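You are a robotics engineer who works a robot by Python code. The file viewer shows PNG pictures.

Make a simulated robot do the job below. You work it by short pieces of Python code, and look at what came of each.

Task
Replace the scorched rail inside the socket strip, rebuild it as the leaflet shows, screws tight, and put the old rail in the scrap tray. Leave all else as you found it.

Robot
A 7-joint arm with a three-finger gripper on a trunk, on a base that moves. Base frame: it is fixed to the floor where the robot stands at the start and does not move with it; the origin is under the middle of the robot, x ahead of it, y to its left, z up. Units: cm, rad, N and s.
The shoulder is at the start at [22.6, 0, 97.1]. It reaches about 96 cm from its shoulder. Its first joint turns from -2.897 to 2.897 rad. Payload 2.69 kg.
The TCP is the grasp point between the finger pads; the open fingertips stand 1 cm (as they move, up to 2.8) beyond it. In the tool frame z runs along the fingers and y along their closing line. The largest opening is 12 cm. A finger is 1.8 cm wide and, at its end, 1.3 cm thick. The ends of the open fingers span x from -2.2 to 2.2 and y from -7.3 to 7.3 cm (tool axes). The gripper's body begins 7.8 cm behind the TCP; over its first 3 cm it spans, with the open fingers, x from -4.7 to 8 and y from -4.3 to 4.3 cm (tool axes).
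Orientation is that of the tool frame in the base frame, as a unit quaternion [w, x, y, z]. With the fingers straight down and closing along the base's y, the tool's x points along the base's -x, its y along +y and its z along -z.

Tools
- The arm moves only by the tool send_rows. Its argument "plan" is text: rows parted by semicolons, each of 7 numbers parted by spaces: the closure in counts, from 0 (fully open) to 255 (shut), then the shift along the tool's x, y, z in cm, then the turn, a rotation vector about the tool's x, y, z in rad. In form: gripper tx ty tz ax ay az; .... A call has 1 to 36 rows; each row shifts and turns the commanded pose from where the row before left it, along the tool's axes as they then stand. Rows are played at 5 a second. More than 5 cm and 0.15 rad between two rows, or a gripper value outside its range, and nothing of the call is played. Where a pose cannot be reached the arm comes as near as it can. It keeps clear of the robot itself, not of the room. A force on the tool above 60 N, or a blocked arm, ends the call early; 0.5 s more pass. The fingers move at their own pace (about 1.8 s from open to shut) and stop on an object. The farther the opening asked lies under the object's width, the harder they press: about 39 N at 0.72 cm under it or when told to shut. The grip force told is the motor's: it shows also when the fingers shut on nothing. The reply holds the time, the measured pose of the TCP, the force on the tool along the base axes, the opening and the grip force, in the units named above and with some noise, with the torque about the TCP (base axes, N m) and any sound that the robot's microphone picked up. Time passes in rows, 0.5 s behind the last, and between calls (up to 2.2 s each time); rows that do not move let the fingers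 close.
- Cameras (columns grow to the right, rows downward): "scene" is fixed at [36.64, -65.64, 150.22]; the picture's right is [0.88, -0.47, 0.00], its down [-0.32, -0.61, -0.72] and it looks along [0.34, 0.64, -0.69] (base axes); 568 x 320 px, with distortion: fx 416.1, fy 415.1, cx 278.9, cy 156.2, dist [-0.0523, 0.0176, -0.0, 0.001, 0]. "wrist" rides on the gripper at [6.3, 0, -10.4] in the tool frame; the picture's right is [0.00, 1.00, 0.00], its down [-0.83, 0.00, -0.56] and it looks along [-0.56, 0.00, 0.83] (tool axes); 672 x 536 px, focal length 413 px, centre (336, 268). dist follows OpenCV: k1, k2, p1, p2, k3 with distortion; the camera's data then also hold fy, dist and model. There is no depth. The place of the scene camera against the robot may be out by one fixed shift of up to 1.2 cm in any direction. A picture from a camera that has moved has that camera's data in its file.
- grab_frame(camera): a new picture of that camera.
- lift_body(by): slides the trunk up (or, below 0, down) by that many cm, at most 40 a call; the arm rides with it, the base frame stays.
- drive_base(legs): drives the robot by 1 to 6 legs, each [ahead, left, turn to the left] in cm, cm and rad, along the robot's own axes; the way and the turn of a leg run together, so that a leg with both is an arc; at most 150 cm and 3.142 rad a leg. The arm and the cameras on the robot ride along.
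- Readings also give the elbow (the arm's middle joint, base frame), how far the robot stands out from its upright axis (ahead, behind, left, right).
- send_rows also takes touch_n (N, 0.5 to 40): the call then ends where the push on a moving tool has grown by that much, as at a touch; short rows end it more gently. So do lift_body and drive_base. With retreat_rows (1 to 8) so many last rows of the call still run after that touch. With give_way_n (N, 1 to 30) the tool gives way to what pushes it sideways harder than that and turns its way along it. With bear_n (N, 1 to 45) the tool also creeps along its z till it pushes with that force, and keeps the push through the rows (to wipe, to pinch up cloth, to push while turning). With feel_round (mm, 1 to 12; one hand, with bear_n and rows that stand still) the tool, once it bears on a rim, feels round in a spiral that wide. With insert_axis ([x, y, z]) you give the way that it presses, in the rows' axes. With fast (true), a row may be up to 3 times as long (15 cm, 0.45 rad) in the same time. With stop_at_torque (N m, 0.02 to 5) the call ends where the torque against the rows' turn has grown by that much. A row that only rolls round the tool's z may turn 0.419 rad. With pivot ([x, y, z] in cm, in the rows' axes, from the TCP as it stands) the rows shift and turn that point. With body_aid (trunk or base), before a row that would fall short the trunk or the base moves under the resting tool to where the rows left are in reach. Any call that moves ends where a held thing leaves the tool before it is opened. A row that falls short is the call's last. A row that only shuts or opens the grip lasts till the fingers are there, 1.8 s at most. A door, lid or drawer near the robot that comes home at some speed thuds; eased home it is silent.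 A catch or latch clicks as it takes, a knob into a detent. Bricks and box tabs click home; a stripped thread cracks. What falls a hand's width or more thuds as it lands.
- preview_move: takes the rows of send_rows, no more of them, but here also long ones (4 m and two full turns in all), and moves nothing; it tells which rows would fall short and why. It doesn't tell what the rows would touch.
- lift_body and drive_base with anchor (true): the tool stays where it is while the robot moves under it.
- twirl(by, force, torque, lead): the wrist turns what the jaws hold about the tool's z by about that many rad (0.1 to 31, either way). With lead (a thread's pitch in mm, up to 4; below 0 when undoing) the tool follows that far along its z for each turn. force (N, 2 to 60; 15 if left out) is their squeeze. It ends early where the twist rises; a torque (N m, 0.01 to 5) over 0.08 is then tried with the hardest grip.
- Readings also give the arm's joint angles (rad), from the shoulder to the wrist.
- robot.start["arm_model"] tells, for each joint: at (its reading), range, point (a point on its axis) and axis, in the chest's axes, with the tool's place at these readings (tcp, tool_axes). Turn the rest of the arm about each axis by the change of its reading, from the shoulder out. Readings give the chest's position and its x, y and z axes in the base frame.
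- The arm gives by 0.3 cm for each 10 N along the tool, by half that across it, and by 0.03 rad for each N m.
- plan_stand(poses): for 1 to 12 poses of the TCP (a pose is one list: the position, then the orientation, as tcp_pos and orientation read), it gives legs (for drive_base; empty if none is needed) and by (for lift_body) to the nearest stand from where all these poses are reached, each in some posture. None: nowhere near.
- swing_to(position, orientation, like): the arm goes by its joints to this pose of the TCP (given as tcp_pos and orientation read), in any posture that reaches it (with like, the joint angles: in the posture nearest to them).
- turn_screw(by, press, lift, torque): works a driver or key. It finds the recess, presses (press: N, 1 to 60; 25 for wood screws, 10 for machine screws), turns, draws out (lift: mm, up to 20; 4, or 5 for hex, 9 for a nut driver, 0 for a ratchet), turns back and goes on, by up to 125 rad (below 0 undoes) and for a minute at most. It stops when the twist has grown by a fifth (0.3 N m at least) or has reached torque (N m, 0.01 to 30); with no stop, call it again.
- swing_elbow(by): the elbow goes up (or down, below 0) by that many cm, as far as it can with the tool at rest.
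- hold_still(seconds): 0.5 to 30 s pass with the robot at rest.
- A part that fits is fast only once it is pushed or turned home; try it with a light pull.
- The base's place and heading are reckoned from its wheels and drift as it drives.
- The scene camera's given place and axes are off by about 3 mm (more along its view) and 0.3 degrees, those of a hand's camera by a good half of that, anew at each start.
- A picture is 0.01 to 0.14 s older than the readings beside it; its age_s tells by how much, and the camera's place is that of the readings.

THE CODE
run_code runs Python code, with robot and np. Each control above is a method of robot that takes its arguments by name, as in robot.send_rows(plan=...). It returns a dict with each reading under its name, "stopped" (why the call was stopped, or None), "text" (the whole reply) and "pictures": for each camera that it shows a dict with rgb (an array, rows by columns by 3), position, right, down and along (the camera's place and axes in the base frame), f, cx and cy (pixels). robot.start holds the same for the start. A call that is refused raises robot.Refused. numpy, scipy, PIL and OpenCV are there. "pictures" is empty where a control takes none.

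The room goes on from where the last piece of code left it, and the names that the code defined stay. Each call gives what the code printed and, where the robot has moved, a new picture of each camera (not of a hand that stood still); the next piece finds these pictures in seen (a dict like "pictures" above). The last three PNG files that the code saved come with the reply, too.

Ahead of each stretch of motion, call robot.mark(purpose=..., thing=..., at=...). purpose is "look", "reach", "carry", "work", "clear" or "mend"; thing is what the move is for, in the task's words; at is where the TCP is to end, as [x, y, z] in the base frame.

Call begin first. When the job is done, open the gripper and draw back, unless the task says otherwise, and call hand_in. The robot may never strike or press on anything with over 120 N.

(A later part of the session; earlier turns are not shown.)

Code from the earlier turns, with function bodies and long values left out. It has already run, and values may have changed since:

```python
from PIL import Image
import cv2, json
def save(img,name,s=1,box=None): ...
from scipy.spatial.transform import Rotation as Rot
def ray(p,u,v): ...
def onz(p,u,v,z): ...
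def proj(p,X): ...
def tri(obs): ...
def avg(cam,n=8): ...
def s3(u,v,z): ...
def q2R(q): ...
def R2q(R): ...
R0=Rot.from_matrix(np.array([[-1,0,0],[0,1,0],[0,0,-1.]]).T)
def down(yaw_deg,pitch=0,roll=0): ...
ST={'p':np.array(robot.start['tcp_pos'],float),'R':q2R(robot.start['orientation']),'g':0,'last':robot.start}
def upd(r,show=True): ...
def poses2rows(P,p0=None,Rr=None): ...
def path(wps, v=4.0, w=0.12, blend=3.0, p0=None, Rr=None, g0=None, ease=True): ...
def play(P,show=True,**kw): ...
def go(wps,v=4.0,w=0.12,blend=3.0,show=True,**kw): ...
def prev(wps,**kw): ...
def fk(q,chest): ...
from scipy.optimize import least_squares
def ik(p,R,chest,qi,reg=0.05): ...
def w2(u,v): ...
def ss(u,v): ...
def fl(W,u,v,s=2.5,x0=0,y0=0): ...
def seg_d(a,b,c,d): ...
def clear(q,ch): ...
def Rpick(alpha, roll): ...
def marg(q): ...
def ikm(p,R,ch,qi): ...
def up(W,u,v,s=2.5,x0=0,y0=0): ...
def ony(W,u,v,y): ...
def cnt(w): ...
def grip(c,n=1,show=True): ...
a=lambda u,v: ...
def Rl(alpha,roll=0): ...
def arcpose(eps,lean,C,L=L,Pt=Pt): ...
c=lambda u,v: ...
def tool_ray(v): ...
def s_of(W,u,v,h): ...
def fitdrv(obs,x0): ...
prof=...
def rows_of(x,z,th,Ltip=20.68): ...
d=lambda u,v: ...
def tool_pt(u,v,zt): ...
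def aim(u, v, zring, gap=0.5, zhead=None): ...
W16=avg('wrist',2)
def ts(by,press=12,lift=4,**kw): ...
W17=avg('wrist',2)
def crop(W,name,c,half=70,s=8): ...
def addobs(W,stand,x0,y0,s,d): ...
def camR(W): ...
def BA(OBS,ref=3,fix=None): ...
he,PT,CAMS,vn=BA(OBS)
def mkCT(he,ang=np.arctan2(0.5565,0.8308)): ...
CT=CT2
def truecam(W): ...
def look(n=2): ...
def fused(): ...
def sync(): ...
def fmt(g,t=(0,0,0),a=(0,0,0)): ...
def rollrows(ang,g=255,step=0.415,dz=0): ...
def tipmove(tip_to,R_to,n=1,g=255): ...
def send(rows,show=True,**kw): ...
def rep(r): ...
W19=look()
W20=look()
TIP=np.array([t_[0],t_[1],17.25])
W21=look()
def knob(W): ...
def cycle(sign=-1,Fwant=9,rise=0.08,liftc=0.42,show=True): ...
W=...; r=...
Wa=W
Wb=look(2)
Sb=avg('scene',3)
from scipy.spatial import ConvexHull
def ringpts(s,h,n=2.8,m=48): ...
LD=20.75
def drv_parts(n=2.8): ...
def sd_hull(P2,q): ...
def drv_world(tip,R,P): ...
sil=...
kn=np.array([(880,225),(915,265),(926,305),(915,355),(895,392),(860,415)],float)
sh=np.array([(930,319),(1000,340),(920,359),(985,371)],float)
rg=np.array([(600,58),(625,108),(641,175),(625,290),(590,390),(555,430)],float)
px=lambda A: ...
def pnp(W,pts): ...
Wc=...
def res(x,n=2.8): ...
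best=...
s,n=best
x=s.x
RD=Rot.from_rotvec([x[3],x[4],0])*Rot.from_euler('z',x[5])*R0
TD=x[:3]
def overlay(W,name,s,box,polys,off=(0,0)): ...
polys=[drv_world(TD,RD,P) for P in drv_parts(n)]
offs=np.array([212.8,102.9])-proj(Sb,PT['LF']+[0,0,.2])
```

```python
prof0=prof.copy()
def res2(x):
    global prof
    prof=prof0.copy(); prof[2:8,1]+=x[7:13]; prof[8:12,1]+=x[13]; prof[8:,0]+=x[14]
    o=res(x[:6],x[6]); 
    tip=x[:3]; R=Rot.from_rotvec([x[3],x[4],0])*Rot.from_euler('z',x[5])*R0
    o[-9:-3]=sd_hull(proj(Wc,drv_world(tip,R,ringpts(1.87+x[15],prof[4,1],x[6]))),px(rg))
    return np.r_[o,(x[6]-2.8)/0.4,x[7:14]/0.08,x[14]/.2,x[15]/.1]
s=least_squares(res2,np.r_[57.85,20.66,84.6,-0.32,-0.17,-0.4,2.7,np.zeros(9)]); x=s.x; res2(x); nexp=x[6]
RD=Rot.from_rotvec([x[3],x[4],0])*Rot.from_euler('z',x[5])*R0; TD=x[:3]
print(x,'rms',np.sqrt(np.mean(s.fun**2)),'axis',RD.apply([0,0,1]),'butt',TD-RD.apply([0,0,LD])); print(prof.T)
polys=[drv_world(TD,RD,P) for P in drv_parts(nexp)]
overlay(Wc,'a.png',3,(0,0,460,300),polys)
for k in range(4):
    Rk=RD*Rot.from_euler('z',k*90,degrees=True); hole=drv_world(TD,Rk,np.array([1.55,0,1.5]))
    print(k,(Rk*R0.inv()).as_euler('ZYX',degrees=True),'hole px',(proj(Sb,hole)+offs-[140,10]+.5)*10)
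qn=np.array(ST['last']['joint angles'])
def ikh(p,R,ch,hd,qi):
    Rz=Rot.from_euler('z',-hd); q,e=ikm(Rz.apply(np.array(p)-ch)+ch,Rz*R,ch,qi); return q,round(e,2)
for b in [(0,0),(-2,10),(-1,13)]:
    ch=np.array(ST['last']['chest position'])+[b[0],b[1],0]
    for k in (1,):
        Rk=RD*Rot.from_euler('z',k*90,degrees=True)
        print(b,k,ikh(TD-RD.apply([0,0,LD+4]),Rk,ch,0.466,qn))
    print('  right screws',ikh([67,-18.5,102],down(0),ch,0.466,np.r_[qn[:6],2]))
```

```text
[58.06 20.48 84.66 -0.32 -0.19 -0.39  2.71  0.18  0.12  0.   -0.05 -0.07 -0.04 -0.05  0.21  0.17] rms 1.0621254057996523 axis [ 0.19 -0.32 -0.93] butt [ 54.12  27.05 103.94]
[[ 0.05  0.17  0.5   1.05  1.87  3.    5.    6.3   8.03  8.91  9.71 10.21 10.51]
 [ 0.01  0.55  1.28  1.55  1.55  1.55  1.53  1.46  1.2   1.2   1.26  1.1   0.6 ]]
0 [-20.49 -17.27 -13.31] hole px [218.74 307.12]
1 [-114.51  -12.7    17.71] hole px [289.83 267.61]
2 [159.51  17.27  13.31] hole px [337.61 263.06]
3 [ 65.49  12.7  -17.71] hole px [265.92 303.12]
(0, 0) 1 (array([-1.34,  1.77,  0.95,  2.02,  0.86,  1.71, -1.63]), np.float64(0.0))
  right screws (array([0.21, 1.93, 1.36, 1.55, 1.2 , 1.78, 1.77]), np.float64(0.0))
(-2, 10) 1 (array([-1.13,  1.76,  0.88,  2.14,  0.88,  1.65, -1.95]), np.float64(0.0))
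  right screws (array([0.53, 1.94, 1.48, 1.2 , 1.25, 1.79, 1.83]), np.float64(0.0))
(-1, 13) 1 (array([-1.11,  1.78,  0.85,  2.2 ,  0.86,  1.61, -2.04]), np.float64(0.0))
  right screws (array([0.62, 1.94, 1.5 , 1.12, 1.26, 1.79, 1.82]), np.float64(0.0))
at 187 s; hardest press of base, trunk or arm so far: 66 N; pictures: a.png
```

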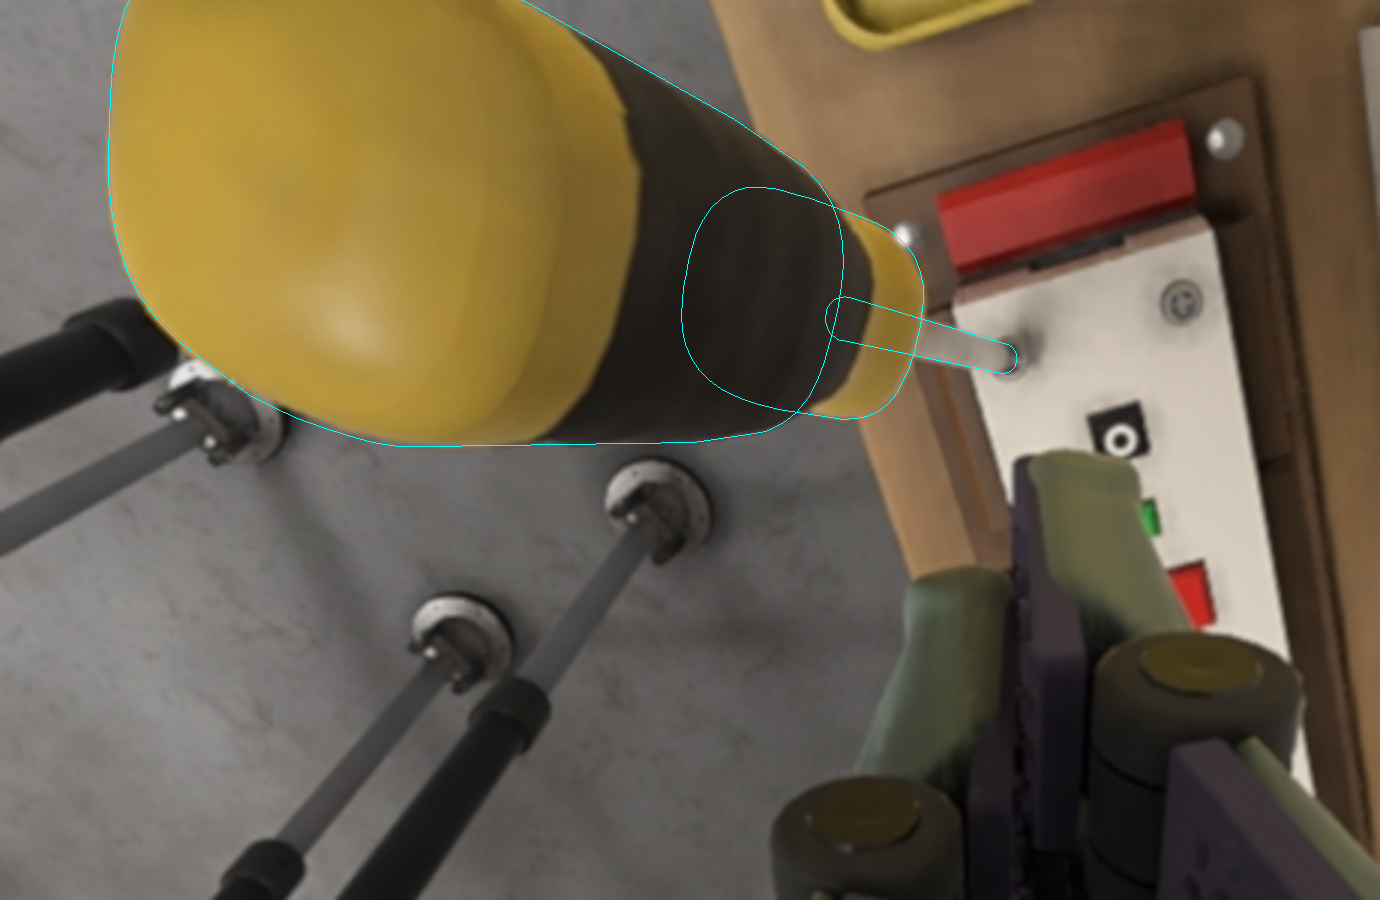

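```python
RG=RD*Rot.from_euler('z',90,degrees=True); butt=TD-RD.apply([0,0,LD]); pre=butt-RG.apply([0,0,4.5])
robot.mark(purpose='mend',thing='screwdriver (take it again)',at=list(np.round(butt+RG.apply([0,0,3.8]),1)))
ST['g']=255; p=ST['p'].copy()
go([(p+[0.3,-0.3,4.5],None,255),(p+[0.3,-0.3,7.6],None,cnt(6.5))],v=2.5); sync()
r=robot.drive_base(legs=[[2.3,8.9,0]]); upd(r,False); sync(); rep(r); print(r['robot x, y, heading'])
prev([(pre,RG,cnt(7))])
```

```text
t 188.0 p [ 58.05  20.65 109.28] ypr [-98.51   0.07  -0.09] F [0.8, -0.2, 0.0] T [0.02, 0.01, -0.01] w 6.51 gf 0.0 stop None
   | joints allow a turn about the tool's z of: [5.236, -0.873]
   | hardest press of base, trunk or arm so far: 66 N
   | stops so far: 1
t 189.6 p [ 56.22  29.75 109.22] tip [56.18 29.53 91.97] ypr [-98.25   0.09  -0.08] F [0.2, 0.6, 1.0] T [-0.03, -0.02, -0.01] w 6.5 gf 0.2 q [-1.02  2.07  1.04  1.95  0.89  1.81 -2.11] stop None
[2.12, 8.99, 0.46]
6 rows
every row is in reach
at 190 s; hardest press of base, trunk or arm so far: 66 N; pictures: scene, wrist
```

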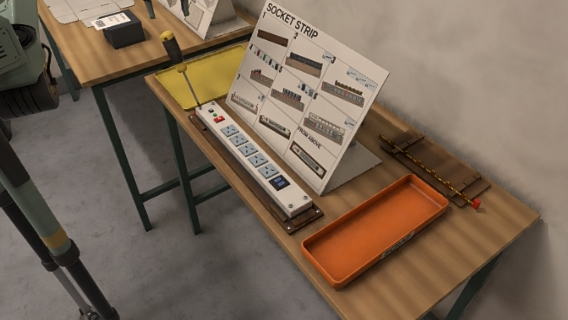

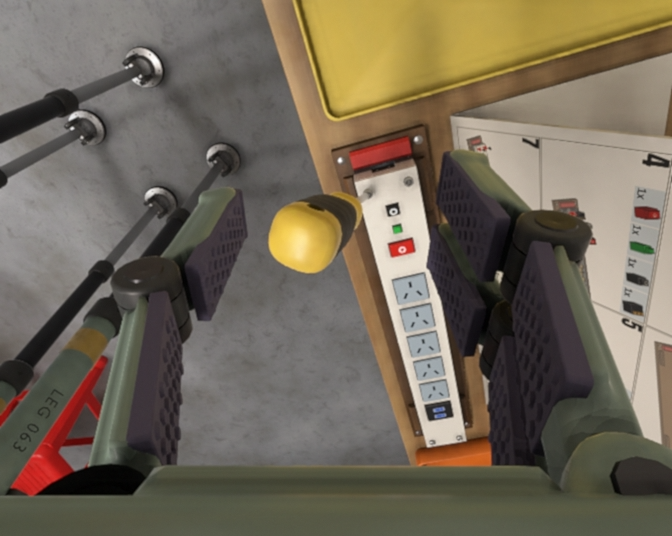

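```python
W22=look(2)
go([(pre+[0,0,0.0],RG,cnt(7))],v=2.0,w=0.09); sync()
W23=look(2); print(ST['last']['joint angles'])
overlay(W22,'a.png',5,(240,110,460,290),polys)
overlay(W23,'b.png',5,(230,60,450,280),polys)
```

```text
t 191.5 p [ 53.17  28.53 108.09] ypr [-114.65  -12.39   17.95] F [0.0, -0.6, 1.4] T [-0.01, -0.02, -0.02] w 7.01 gf 0.0 stop None
   | joints allow a turn about the tool's z of: [5.061, -1.047]
   | hardest press of base, trunk or arm so far: 66 N
   | stops so far: 1
[-1.168, 1.763, 0.867, 2.128, 0.871, 1.662, -1.915]
at 192 s; hardest press of base, trunk or arm so far: 66 N; pictures: scene, wrist, a.png, b.png
```

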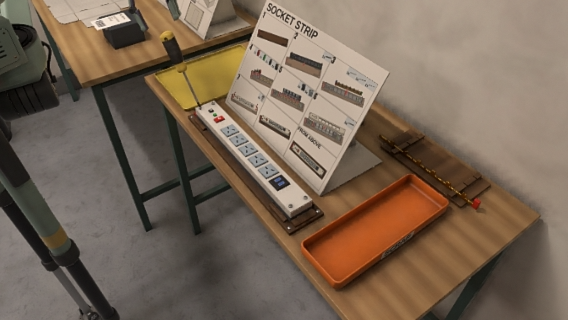

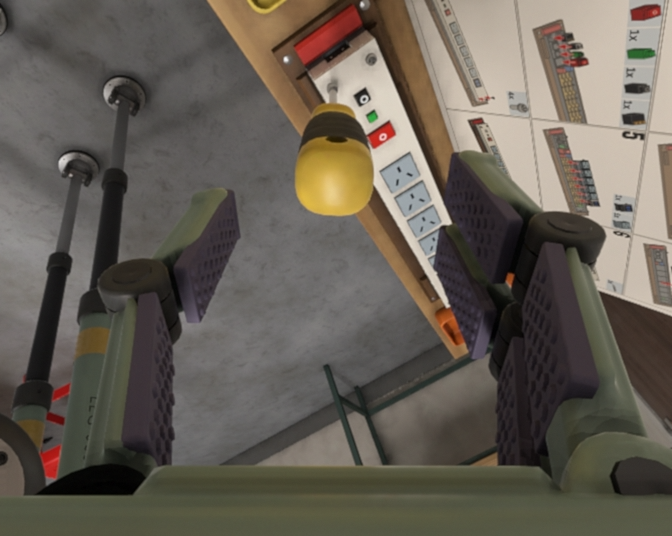

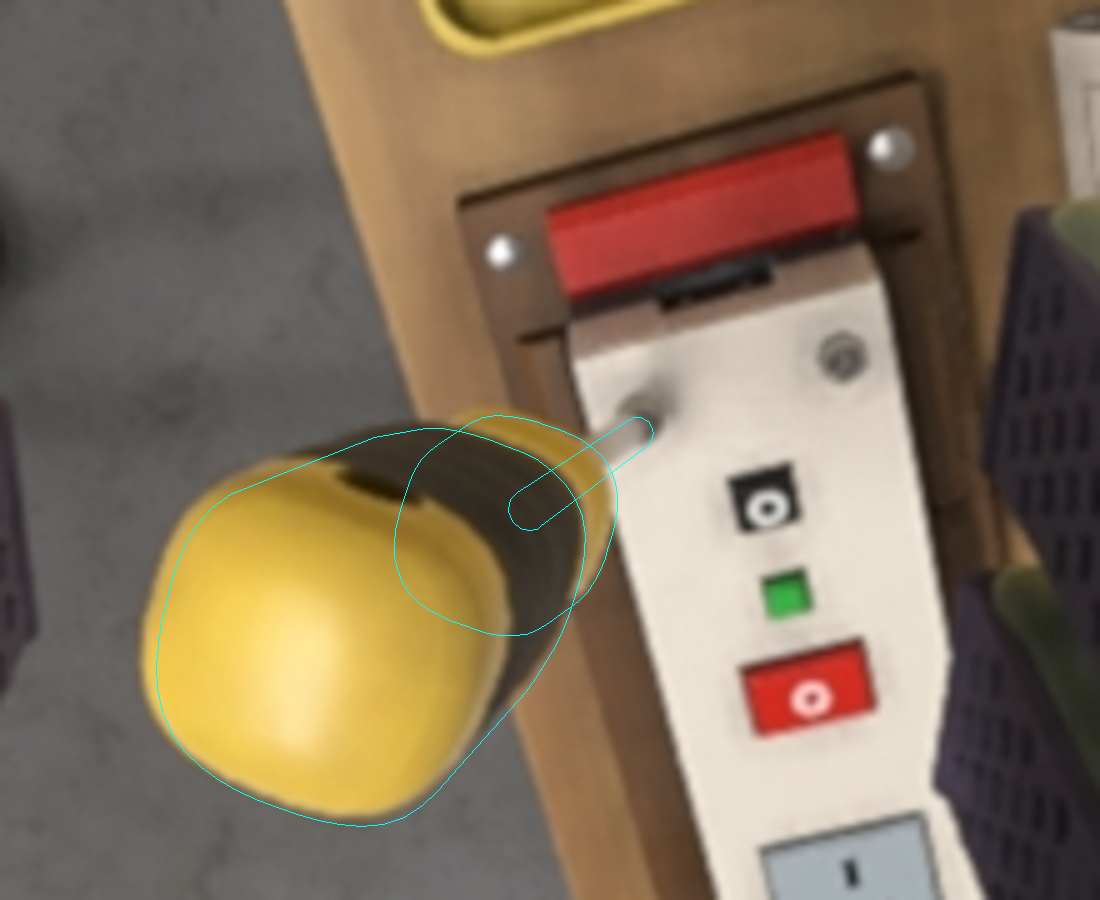

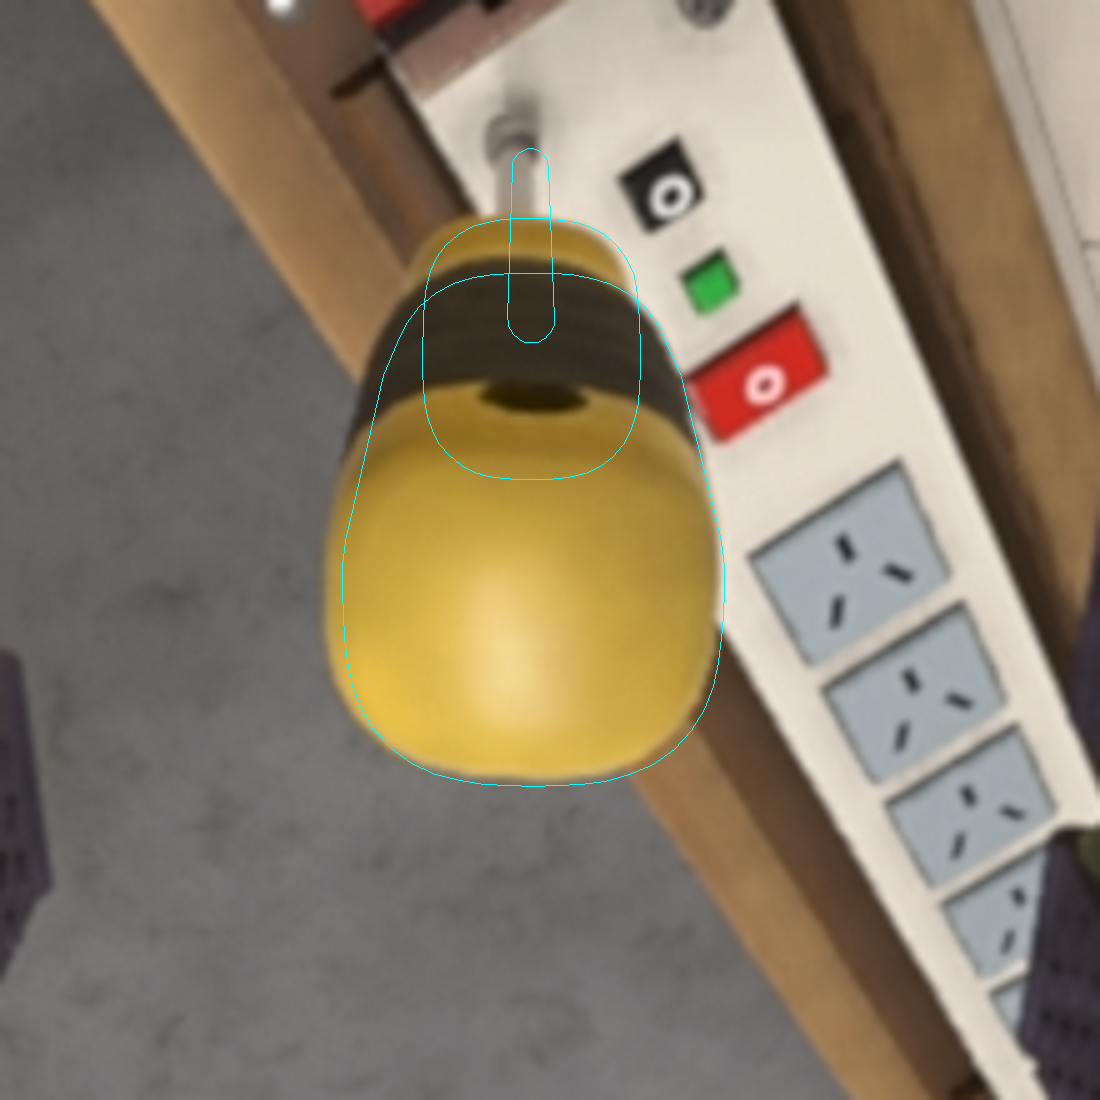

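```python
def pnp(W,pts,sp=0.06,sr=0.002,syaw=None,show=True):
    def mk(x):
        Rm=Rot.from_rotvec(x[3:]).as_matrix()@camR(W); o=dict(W); o.update(position=W['position']+x[:3],right=Rm[:,0],down=Rm[:,1],along=Rm[:,2]); return o
    def f(x): return np.r_[x[:3]/[sp,sp,0.06],x[3:]/[0.002,0.002,sr],np.concatenate([(proj(mk(x),X)-uv)/0.4 for X,uv in pts])]
    s=least_squares(f,np.zeros(6))
    if show: print('pnp',s.x[:3],np.degrees(s.x[3:]),'rms',np.sqrt(np.mean(s.fun[6:]**2))*.4)
    return mk(s.x)
p22=lambda A:(np.array(A,float)+.5)/5-.5+[240,110]; p23=lambda A:(np.array(A,float)+.5)/5-.5+[230,60]
C22=pnp(W22,[(PT[k],p22(uv)) for k,uv in dict(ring=(767,508),LF=(842,355),cf=(882,280),cn=(577,360),rf=(892,148),rn=(505,253),bn=(460,212),bf=(922,84)).items()],sp=0.4,sr=0.01)
C23=pnp(W23,[(PT[k],p23(uv)) for k,uv in dict(ring=(671,197),cn=(421,105),LF=(707,-3)).items()],sp=0.4,sr=0.005)
views=[(Wc,px(sil),px(kn),px(sh)),
 (C22,p22([(141,650),(155,560),(200,487),(270,459),(340,440),(420,420),(165,735),(250,795),(350,817),(420,795),(480,740),(545,650)]),p22([(490,408),(560,425),(605,470),(610,530),(590,580)]),p22([(595,440),(625,417),(615,470),(645,440)])),
 (C23,p23([(325,590),(335,690),(400,760),(530,781),(650,755),(708,680),(721,580),(700,450),(345,460),(380,340),(668,340)]),p23([(430,245),(470,218),(520,213),(575,220),(615,250)]),p23([(495,170),(496,210),(535,170),(536,210)]))]
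def res3(x):
    R=Rot.from_rotvec([x[3],x[4],0])*Rot.from_euler('z',x[5])*R0; parts=drv_parts(nexp); out=[]
    for Wv,*qs in views:
        for P,q,w in zip(parts,qs,(1,1,2)): out.append(w*sd_hull(proj(Wv,drv_world(x[:3],R,P*[x[6],x[6],1])),q))
    return np.concatenate(out+[[(x[2]-84.55)/0.15]])
s=least_squares(res3,np.r_[x[:6],1.0]); x3=s.x; print(x3,np.sqrt(np.mean(s.fun**2)))
RD=Rot.from_rotvec([x3[3],x3[4],0])*Rot.from_euler('z',x3[5])*R0; TD=x3[:3]
# into the tool frame through the corrected camera
Rtool=camR(C23)@camR(CT).T; ptool=C23['position']-Rtool@CT['position']
tipT=Rtool.T@(TD-ptool); axT=Rtool.T@RD.apply([0,0,1]); xT=Rtool.T@(RD*Rot.from_euler('z',90,degrees=True)).apply([1,0,0])
print('tip',tipT,'axis',axT*100,'x',xT,'s=4',tipT-axT*(LD-4))
```

```text
pnp [-0.08  0.04  0.01] [-0.03  0.01  0.19] rms 0.38283534313138734
pnp [0.03 0.02 0.01] [-0.01 -0.01  0.01] rms 0.12511480391558696
[57.94 20.46 84.49 -0.33 -0.19 -0.44  1.03] 1.194165028039654
tip [-0.21 -0.23 25.43] axis [ -0.53  -0.37 100.  ] x [1.   0.05 0.01] s=4 [-0.12 -0.17  8.68]
at 192 s; hardest press of base, trunk or arm so far: 66 N; pictures: none, as the robot has not moved
```

```python
rows=[fmt(cnt(6.5),(-0.19,-0.29,0.8),(0,0,0.045))]+[fmt(cnt(w),(0,0,dz)) for w,dz in [(6,1.8),(5.5,2.0),(5.0,1.8),(4.8,1.1),(4.8,0.5)]]
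r=send(rows)
W24=look(1); save(W24['rgb'],'a.png',3,(236,0,436,400))
```

```text
t 193.5 p [ 54.34  25.97 100.74] tip [57.56 20.24 84.78] ypr [-117.28  -11.91   18.5 ] F [0.3, -0.7, -0.4] T [0.0, 0.02, -0.02] w 4.78 gf 0.0 q [-1.14  1.68  1.    2.27  1.01  1.54 -1.93] stop None
at 193 s; hardest press of base, trunk or arm so far: 66 N; pictures: scene, wrist, a.png
```

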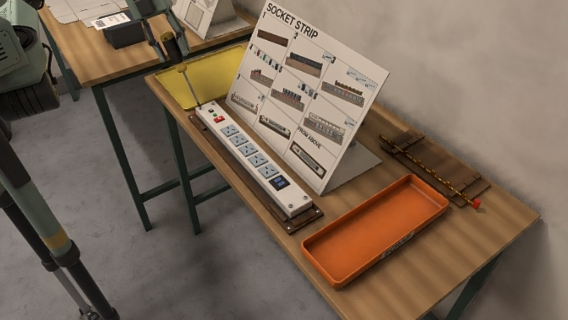

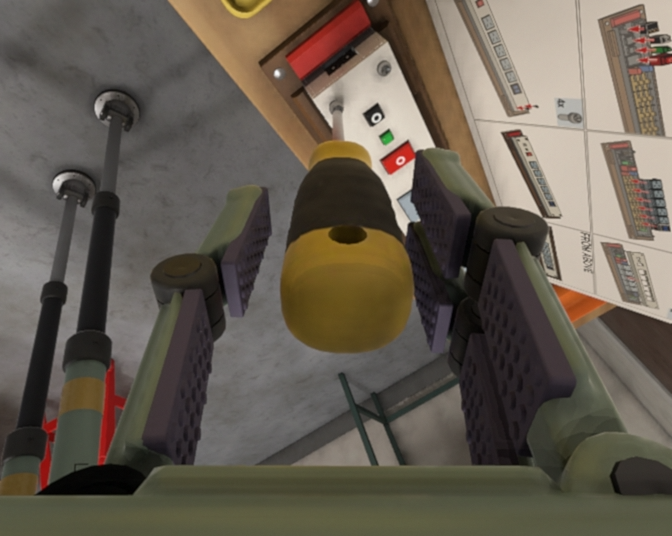

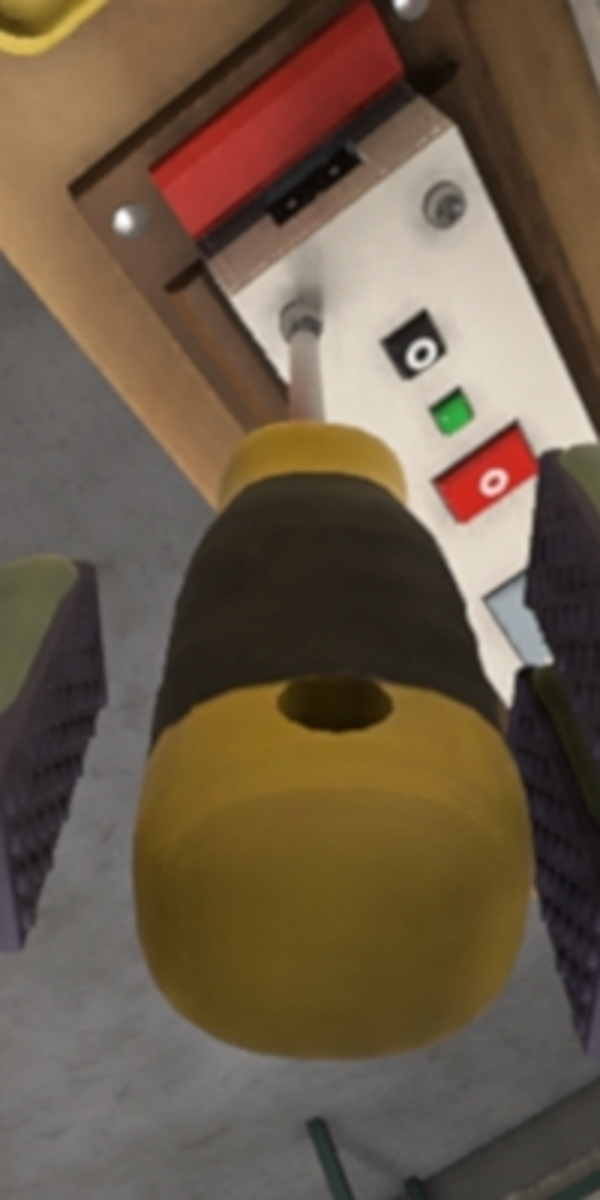

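```python
def fit_inhand(W,silp,knp,shp,x0=[0,0,17.3,0,0,0],zprior=None):
    def f(x):
        R=Rot.from_rotvec([x[3],x[4],0])*Rot.from_euler('z',x[5]); parts=drv_parts(nexp); out=[]
        for P,q,w in zip(parts,(silp,knp,shp),(1,1,2)): out.append(w*sd_hull(proj(CT,drv_world(x[:3],R,P*[1.03,1.03,1])),q))
        if zprior: out.append([(x[2]-zprior)/0.1])
        return np.concatenate(out)
    s=least_squares(f,x0); x=s.x; R=Rot.from_rotvec([x[3],x[4],0]); ax=R.apply([0,0,1])
    print('tip',x[:3],'at z=0',x[:3]-ax*x[2]/ax[2],'roll',np.degrees(x[5]),'rms',np.sqrt(np.mean(s.fun**2))); return x
pz=lambda A:(np.array(A,float)+.5)/3-.5+[236,0]
fit_inhand(W24,pz([(134,860),(150,970),(220,1035),(335,1060),(450,1035),(515,965),(533,860),(505,720),(152,740),(180,595),(458,590)]),pz([(222,470),(250,432),(310,421),(370,430),(400,465)]),pz([(289,350),(290,415),(319,350),(326,415)]),zprior=17.4)
```

```text
tip [ 0.09  0.02 17.24] at z=0 [0.22 0.21 0.  ] roll 0.16281270352178737 rms 0.7852608972452246
at 193 s; hardest press of base, trunk or arm so far: 66 N; pictures: none, as the robot has not moved
```

```python
r=send([fmt(cnt(4.3),(0.13,0.07,0)),fmt(cnt(3.8)),fmt(255),fmt(255)]); ST['g']=255
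W25=look(1); save(W25['rgb'],'a.png',3,(236,0,436,400)); save(W25['rgb'],'b.png',16,(306,80,366,140))
```

```text
t 194.9 p [ 54.58  25.98 100.61] tip [57.72 20.27 84.64] ypr [-117.14  -12.     18.18] F [0.2, 0.11, 0.07] T [-0.04, -0.05, -0.02] w 3.12 gf 38.4 q [-1.13  1.68  1.01  2.26  1.01  1.54 -1.93] stop None
at 195 s; hardest press of base, trunk or arm so far: 66 N; pictures: scene, wrist, a.png, b.png
```

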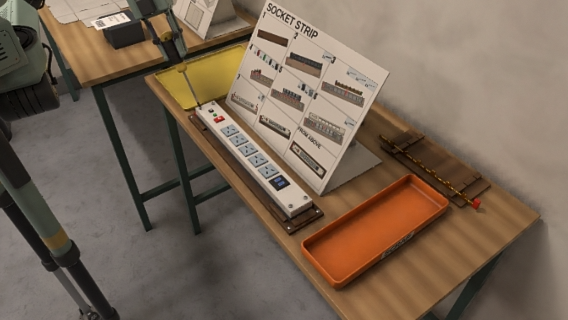

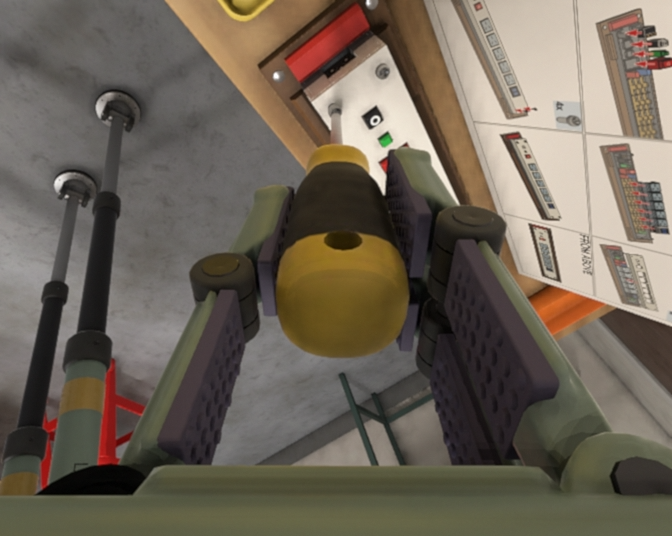

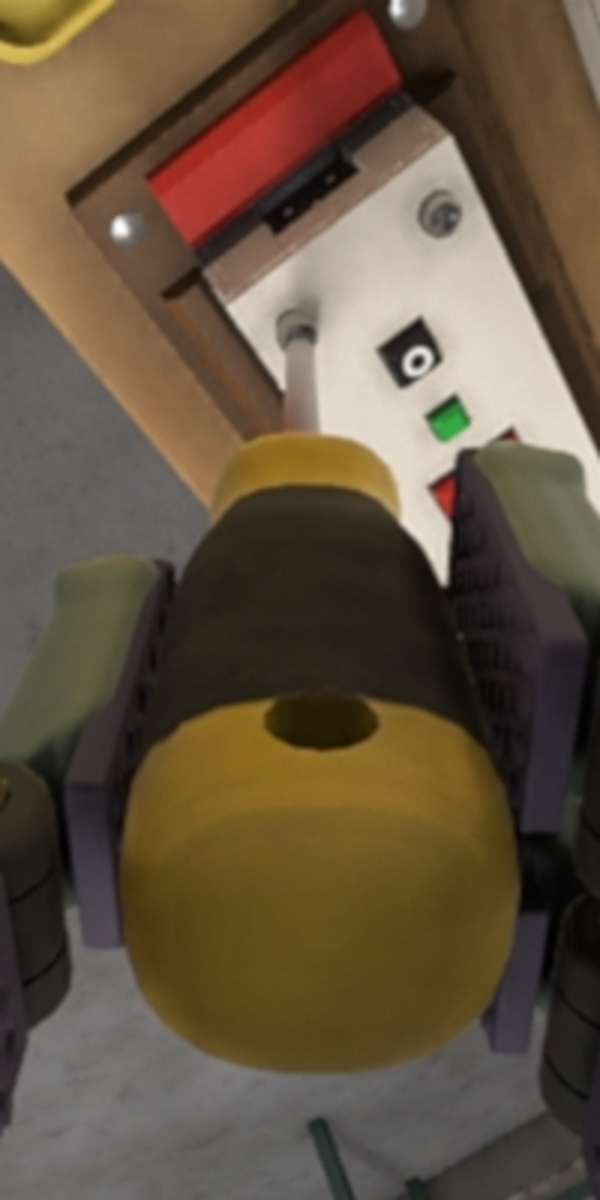

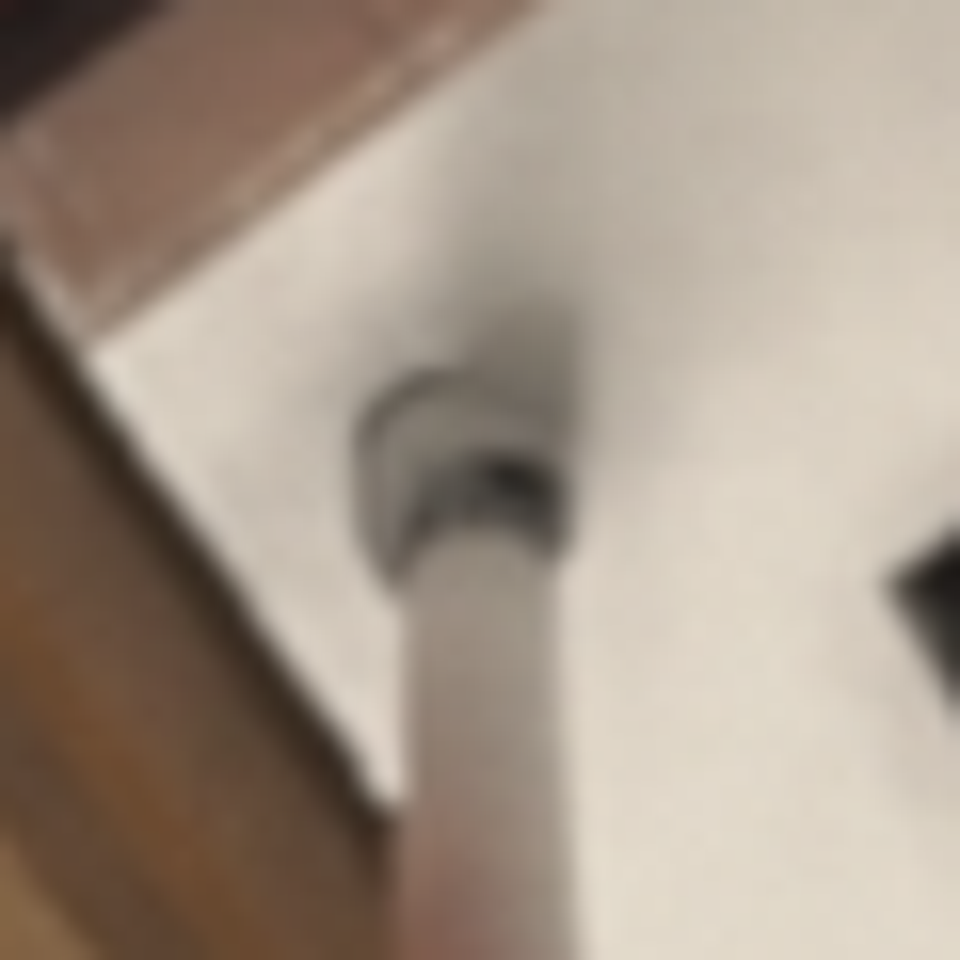

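```python
TIP=tool_pt(335.4,111.0,17.25); print(TIP)
t0=ST['p']+ST['R'].apply(TIP)
zt=ST['R'].apply([0,0,1]); ax=np.cross(zt,[0,0,-1.]); Rup=Rot.from_rotvec(ax/np.linalg.norm(ax)*np.arcsin(np.linalg.norm(ax)))*ST['R']
robot.mark(purpose='mend',thing='screwdriver upright',at=list(np.round(t0+[0,0,17.25+1.2],1)))
rows=tipmove(t0,Rup,6)+[fmt(255)]*2
r=send(rows,pivot=list(TIP))
W26=look(1); save(W26['rgb'],'a.png',16,(306,80,366,140))
r=send([fmt(255,(0,0,-0.4)),fmt(255,(0,0,-0.8)),fmt(255),fmt(255),fmt(255)])
W27=look(2); save(W27['rgb'],'b.png',16,(306,80,366,140))
S4=avg('scene',6); save(S4['rgb'],'c.png',24,(185,85,225,125))
```

```text
[ 0.02 -0.05 17.25]
t 197.0 p [ 57.74  20.6  101.81] tip [57.7  20.67 84.56] ypr [-115.3     0.1    -0.01] F [0.49, 0.22, -0.63] T [0.0, -0.04, -0.01] w 3.12 gf 38.9 q [-0.78  1.99  1.15  2.1   1.    1.69 -2.12] stop None
t 198.0 p [ 57.78  20.52 103.04] tip [57.75 20.59 85.79] ypr [-115.3     0.07   -0.02] F [-0.21, -0.02, -0.54] T [0.0, -0.02, 0.03] w 3.12 gf 38.6 q [-0.77  2.    1.13  2.08  0.98  1.7  -2.11] stop None
at 198 s; hardest press of base, trunk or arm so far: 66 N; pictures: scene, wrist, a.png, b.png, c.png
```

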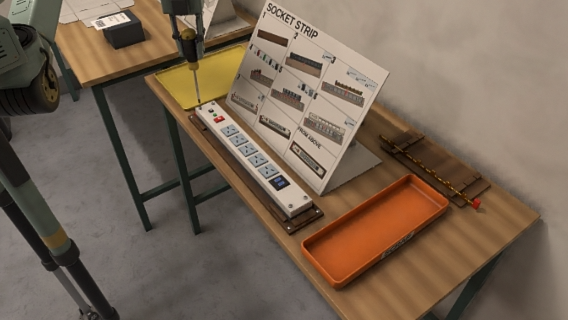

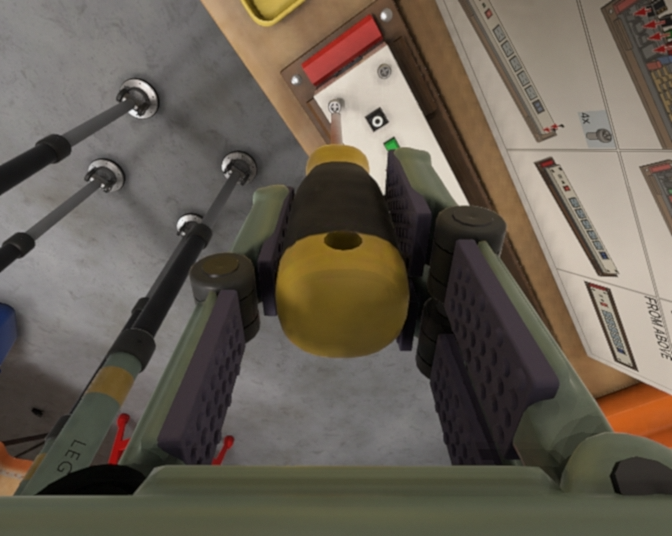

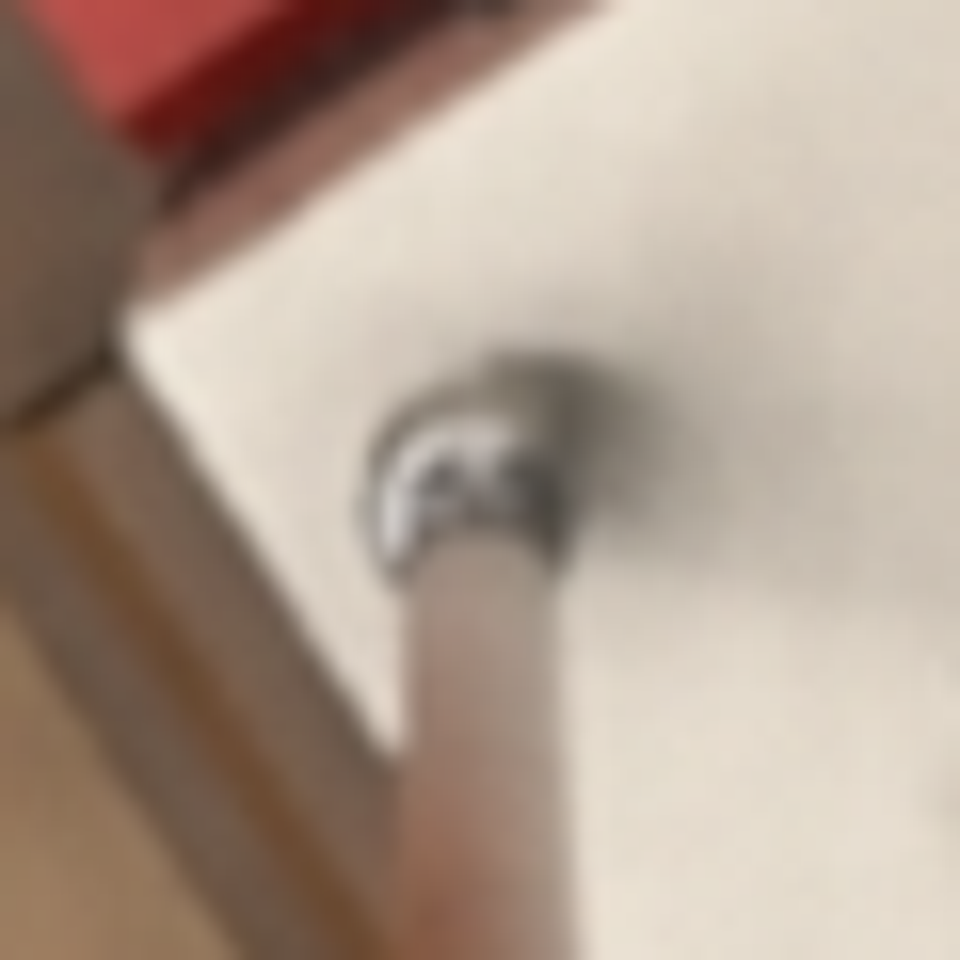

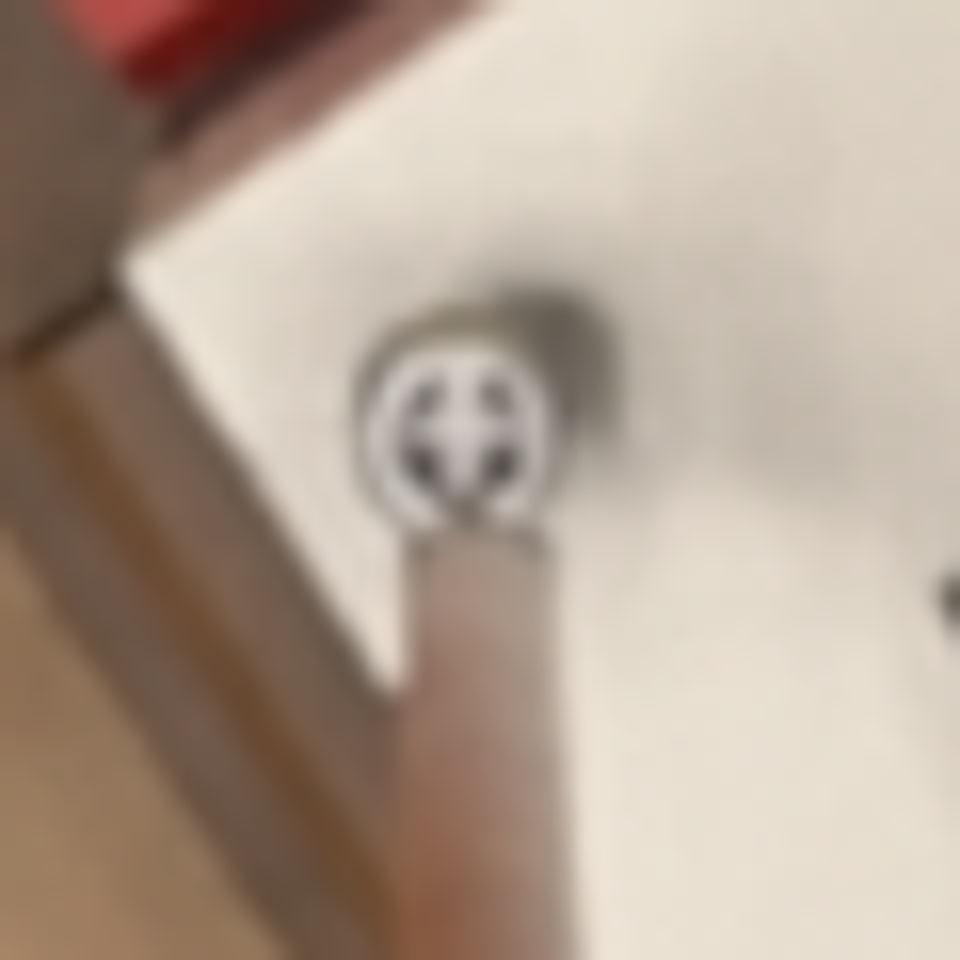

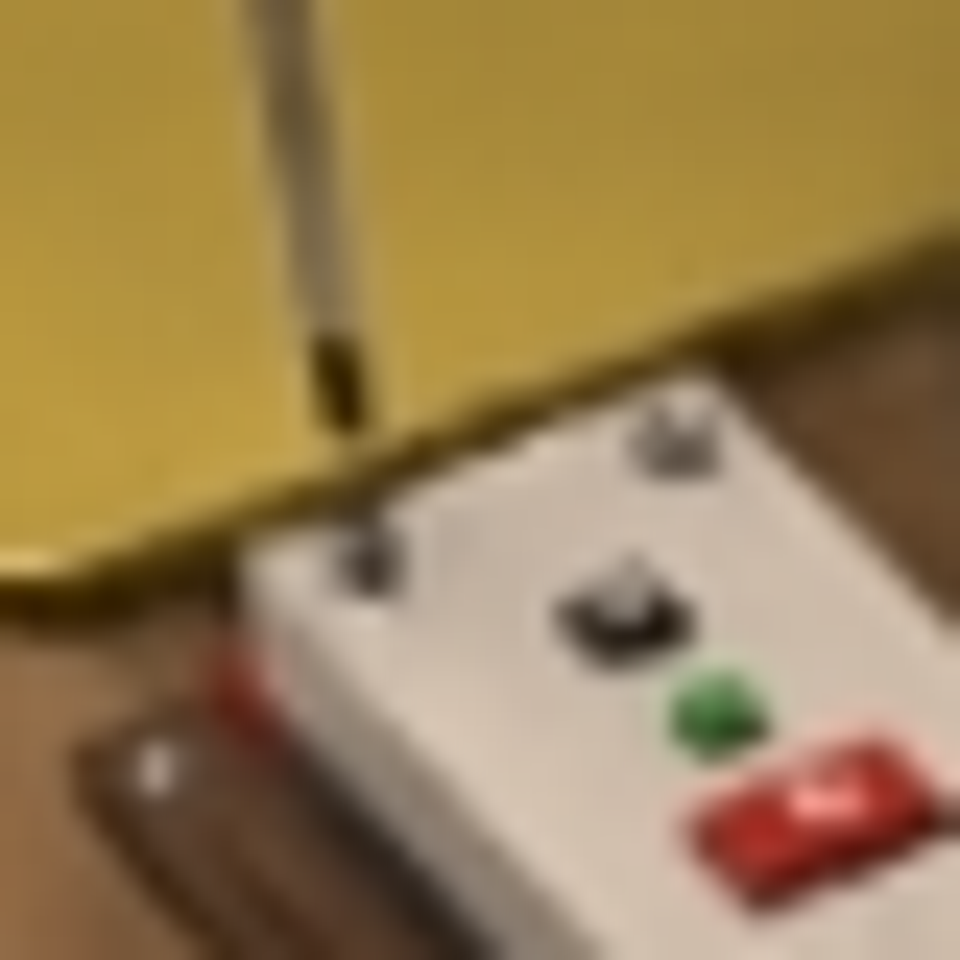

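```python
def yawnow(): 
    y=(ST['R']*R0.inv()).as_euler('ZYX',degrees=True)[0]; return y if y>-45 else y+360
def hover(xy,z,yaw,zpass=None,n=None):
    # roll to yaw (in -45..315) while the tip goes to xy,z ; small shifts ride in the roll rows
    y0=yawnow(); ang=np.radians(y0-yaw); Rv=down(y0); p0=ST['p'].copy(); pe=np.r_[xy[:2],z]-down(yaw).apply(TIP)
    dist=np.linalg.norm((pe-p0)[:2]); zp=max(p0[2],pe[2]) if zpass is None else zpass+TIP[2]
    P=[]
    if zp>p0[2]+0.1: P.append((np.r_[p0[:2],zp],Rv,255))
    m=int(np.ceil(dist/4.0))+(2 if dist>8 else 1); da=np.clip(ang,-0.135*m,0.135*m)
    w=np.ones(m); w[0]=w[-1]=0.5; fr=np.cumsum(w)/w.sum()
    for k in range(m): P.append((np.r_[p0[:2]+(pe-p0)[:2]*fr[k],zp],down(y0-np.degrees(da)*(k+1)/m),255))
    rows=poses2rows(P); rest=ang-da
    dz=zp-pe[2]
    if abs(rest)>1e-3:
        nr=int(np.ceil(abs(rest)/0.415)); dzr=min(dz,0.14*nr); rows+=rollrows(rest,dz=dzr); dz-=dzr
    if dz>0.02: rows+=[fmt(255,(0,0,dz))]
    return send(rows)
robot.mark(purpose='reach',thing='far left screw',at=[61.6,21.1,102.3])
r=hover(PT['LF']+[-0.05,0,0],85.05,7.3)
W28=look(2); save(W28['rgb'],'a.png',16,(306,80,366,140))
```

```text
t 200.9 p [ 61.68  21.25 102.29] tip [61.64 21.14 85.04] ypr [ 7.7   0.09 -0.17] F [0.4, 0.6, -0.7] T [0.0, 0.02, -0.04] w 3.12 gf 38.7 q [-0.65  1.86  1.14  1.98  1.12  1.83  2.02] stop None
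at 201 s; hardest press of base, trunk or arm so far: 66 N; pictures: scene, wrist, a.png
```

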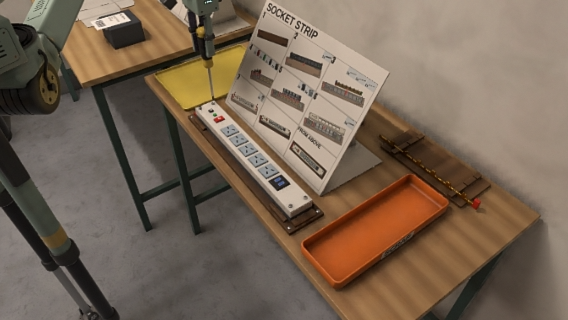

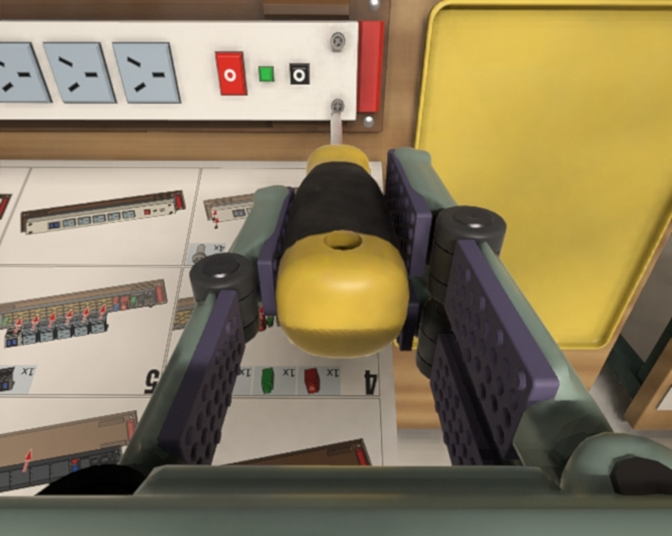

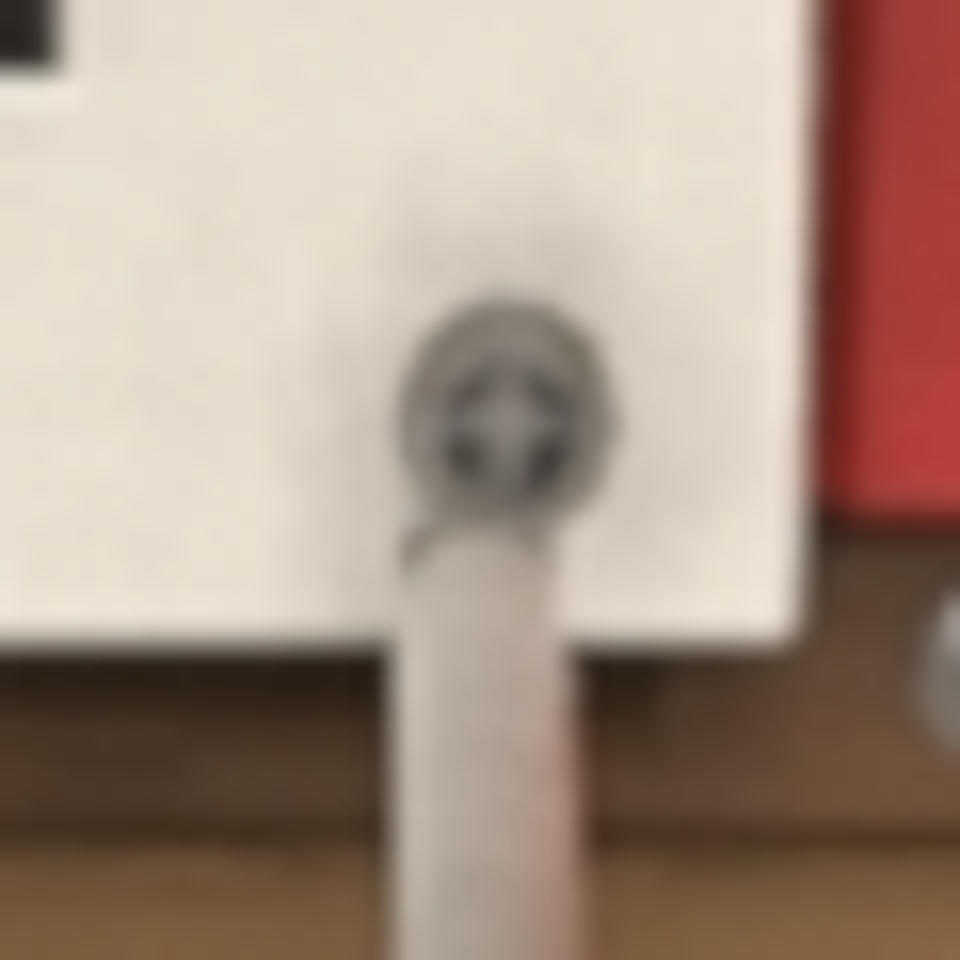

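```python
t_=tool_pt(335.3,110.3,17.11); TIP=np.array([t_[0],t_[1],17.25]); print(TIP)
def p16(u,v): return (306+(u+.5)/16-.5,80+(v+.5)/16-.5)
def offset(uv,zring):
    o,d=ray(CT,*uv); o=ST['p']+ST['R'].apply(o); d=ST['R'].apply(d); X=o+d*(zring-o[2])/d[2]
    tip=ST['p']+ST['R'].apply(TIP); dv=X-tip; dv[2]=0; return ST['R'].inv().apply(dv),X,tip
dv,X,tip=offset(p16(507,413),84.24); print(dv,X)
robot.mark(purpose='work',thing='far left screw (undo)',at=[61.6,21.2,101.4])
r=send([fmt(255,(dv[0],dv[1],0.3)),fmt(255,(0,0,0.4)),fmt(255,(0,0,0.35)),fmt(255,(0,0,0.35))]+[fmt(255)]*3)
W29=look(1); save(W29['rgb'],'a.png',16,(306,80,366,140)); K0=knob(W29); print(K0)
```

```text
[ 0.1  -0.06 17.25]
[ 0.1   0.12 -0.  ] [61.45 21.23 84.24]
t 202.3 p [ 61.44  21.34 101.29] tip [61.34 21.24 84.04] ypr [ 7.65  0.05 -0.06] F [-0.15, 0.39, 8.03] T [0.12, 0.06, 0.0] w 3.12 gf 39.1 q [-0.66  1.84  1.15  2.    1.13  1.82  2.01] stop None
145.24
at 202 s; hardest press of base, trunk or arm so far: 66 N; pictures: scene, wrist, a.png
```

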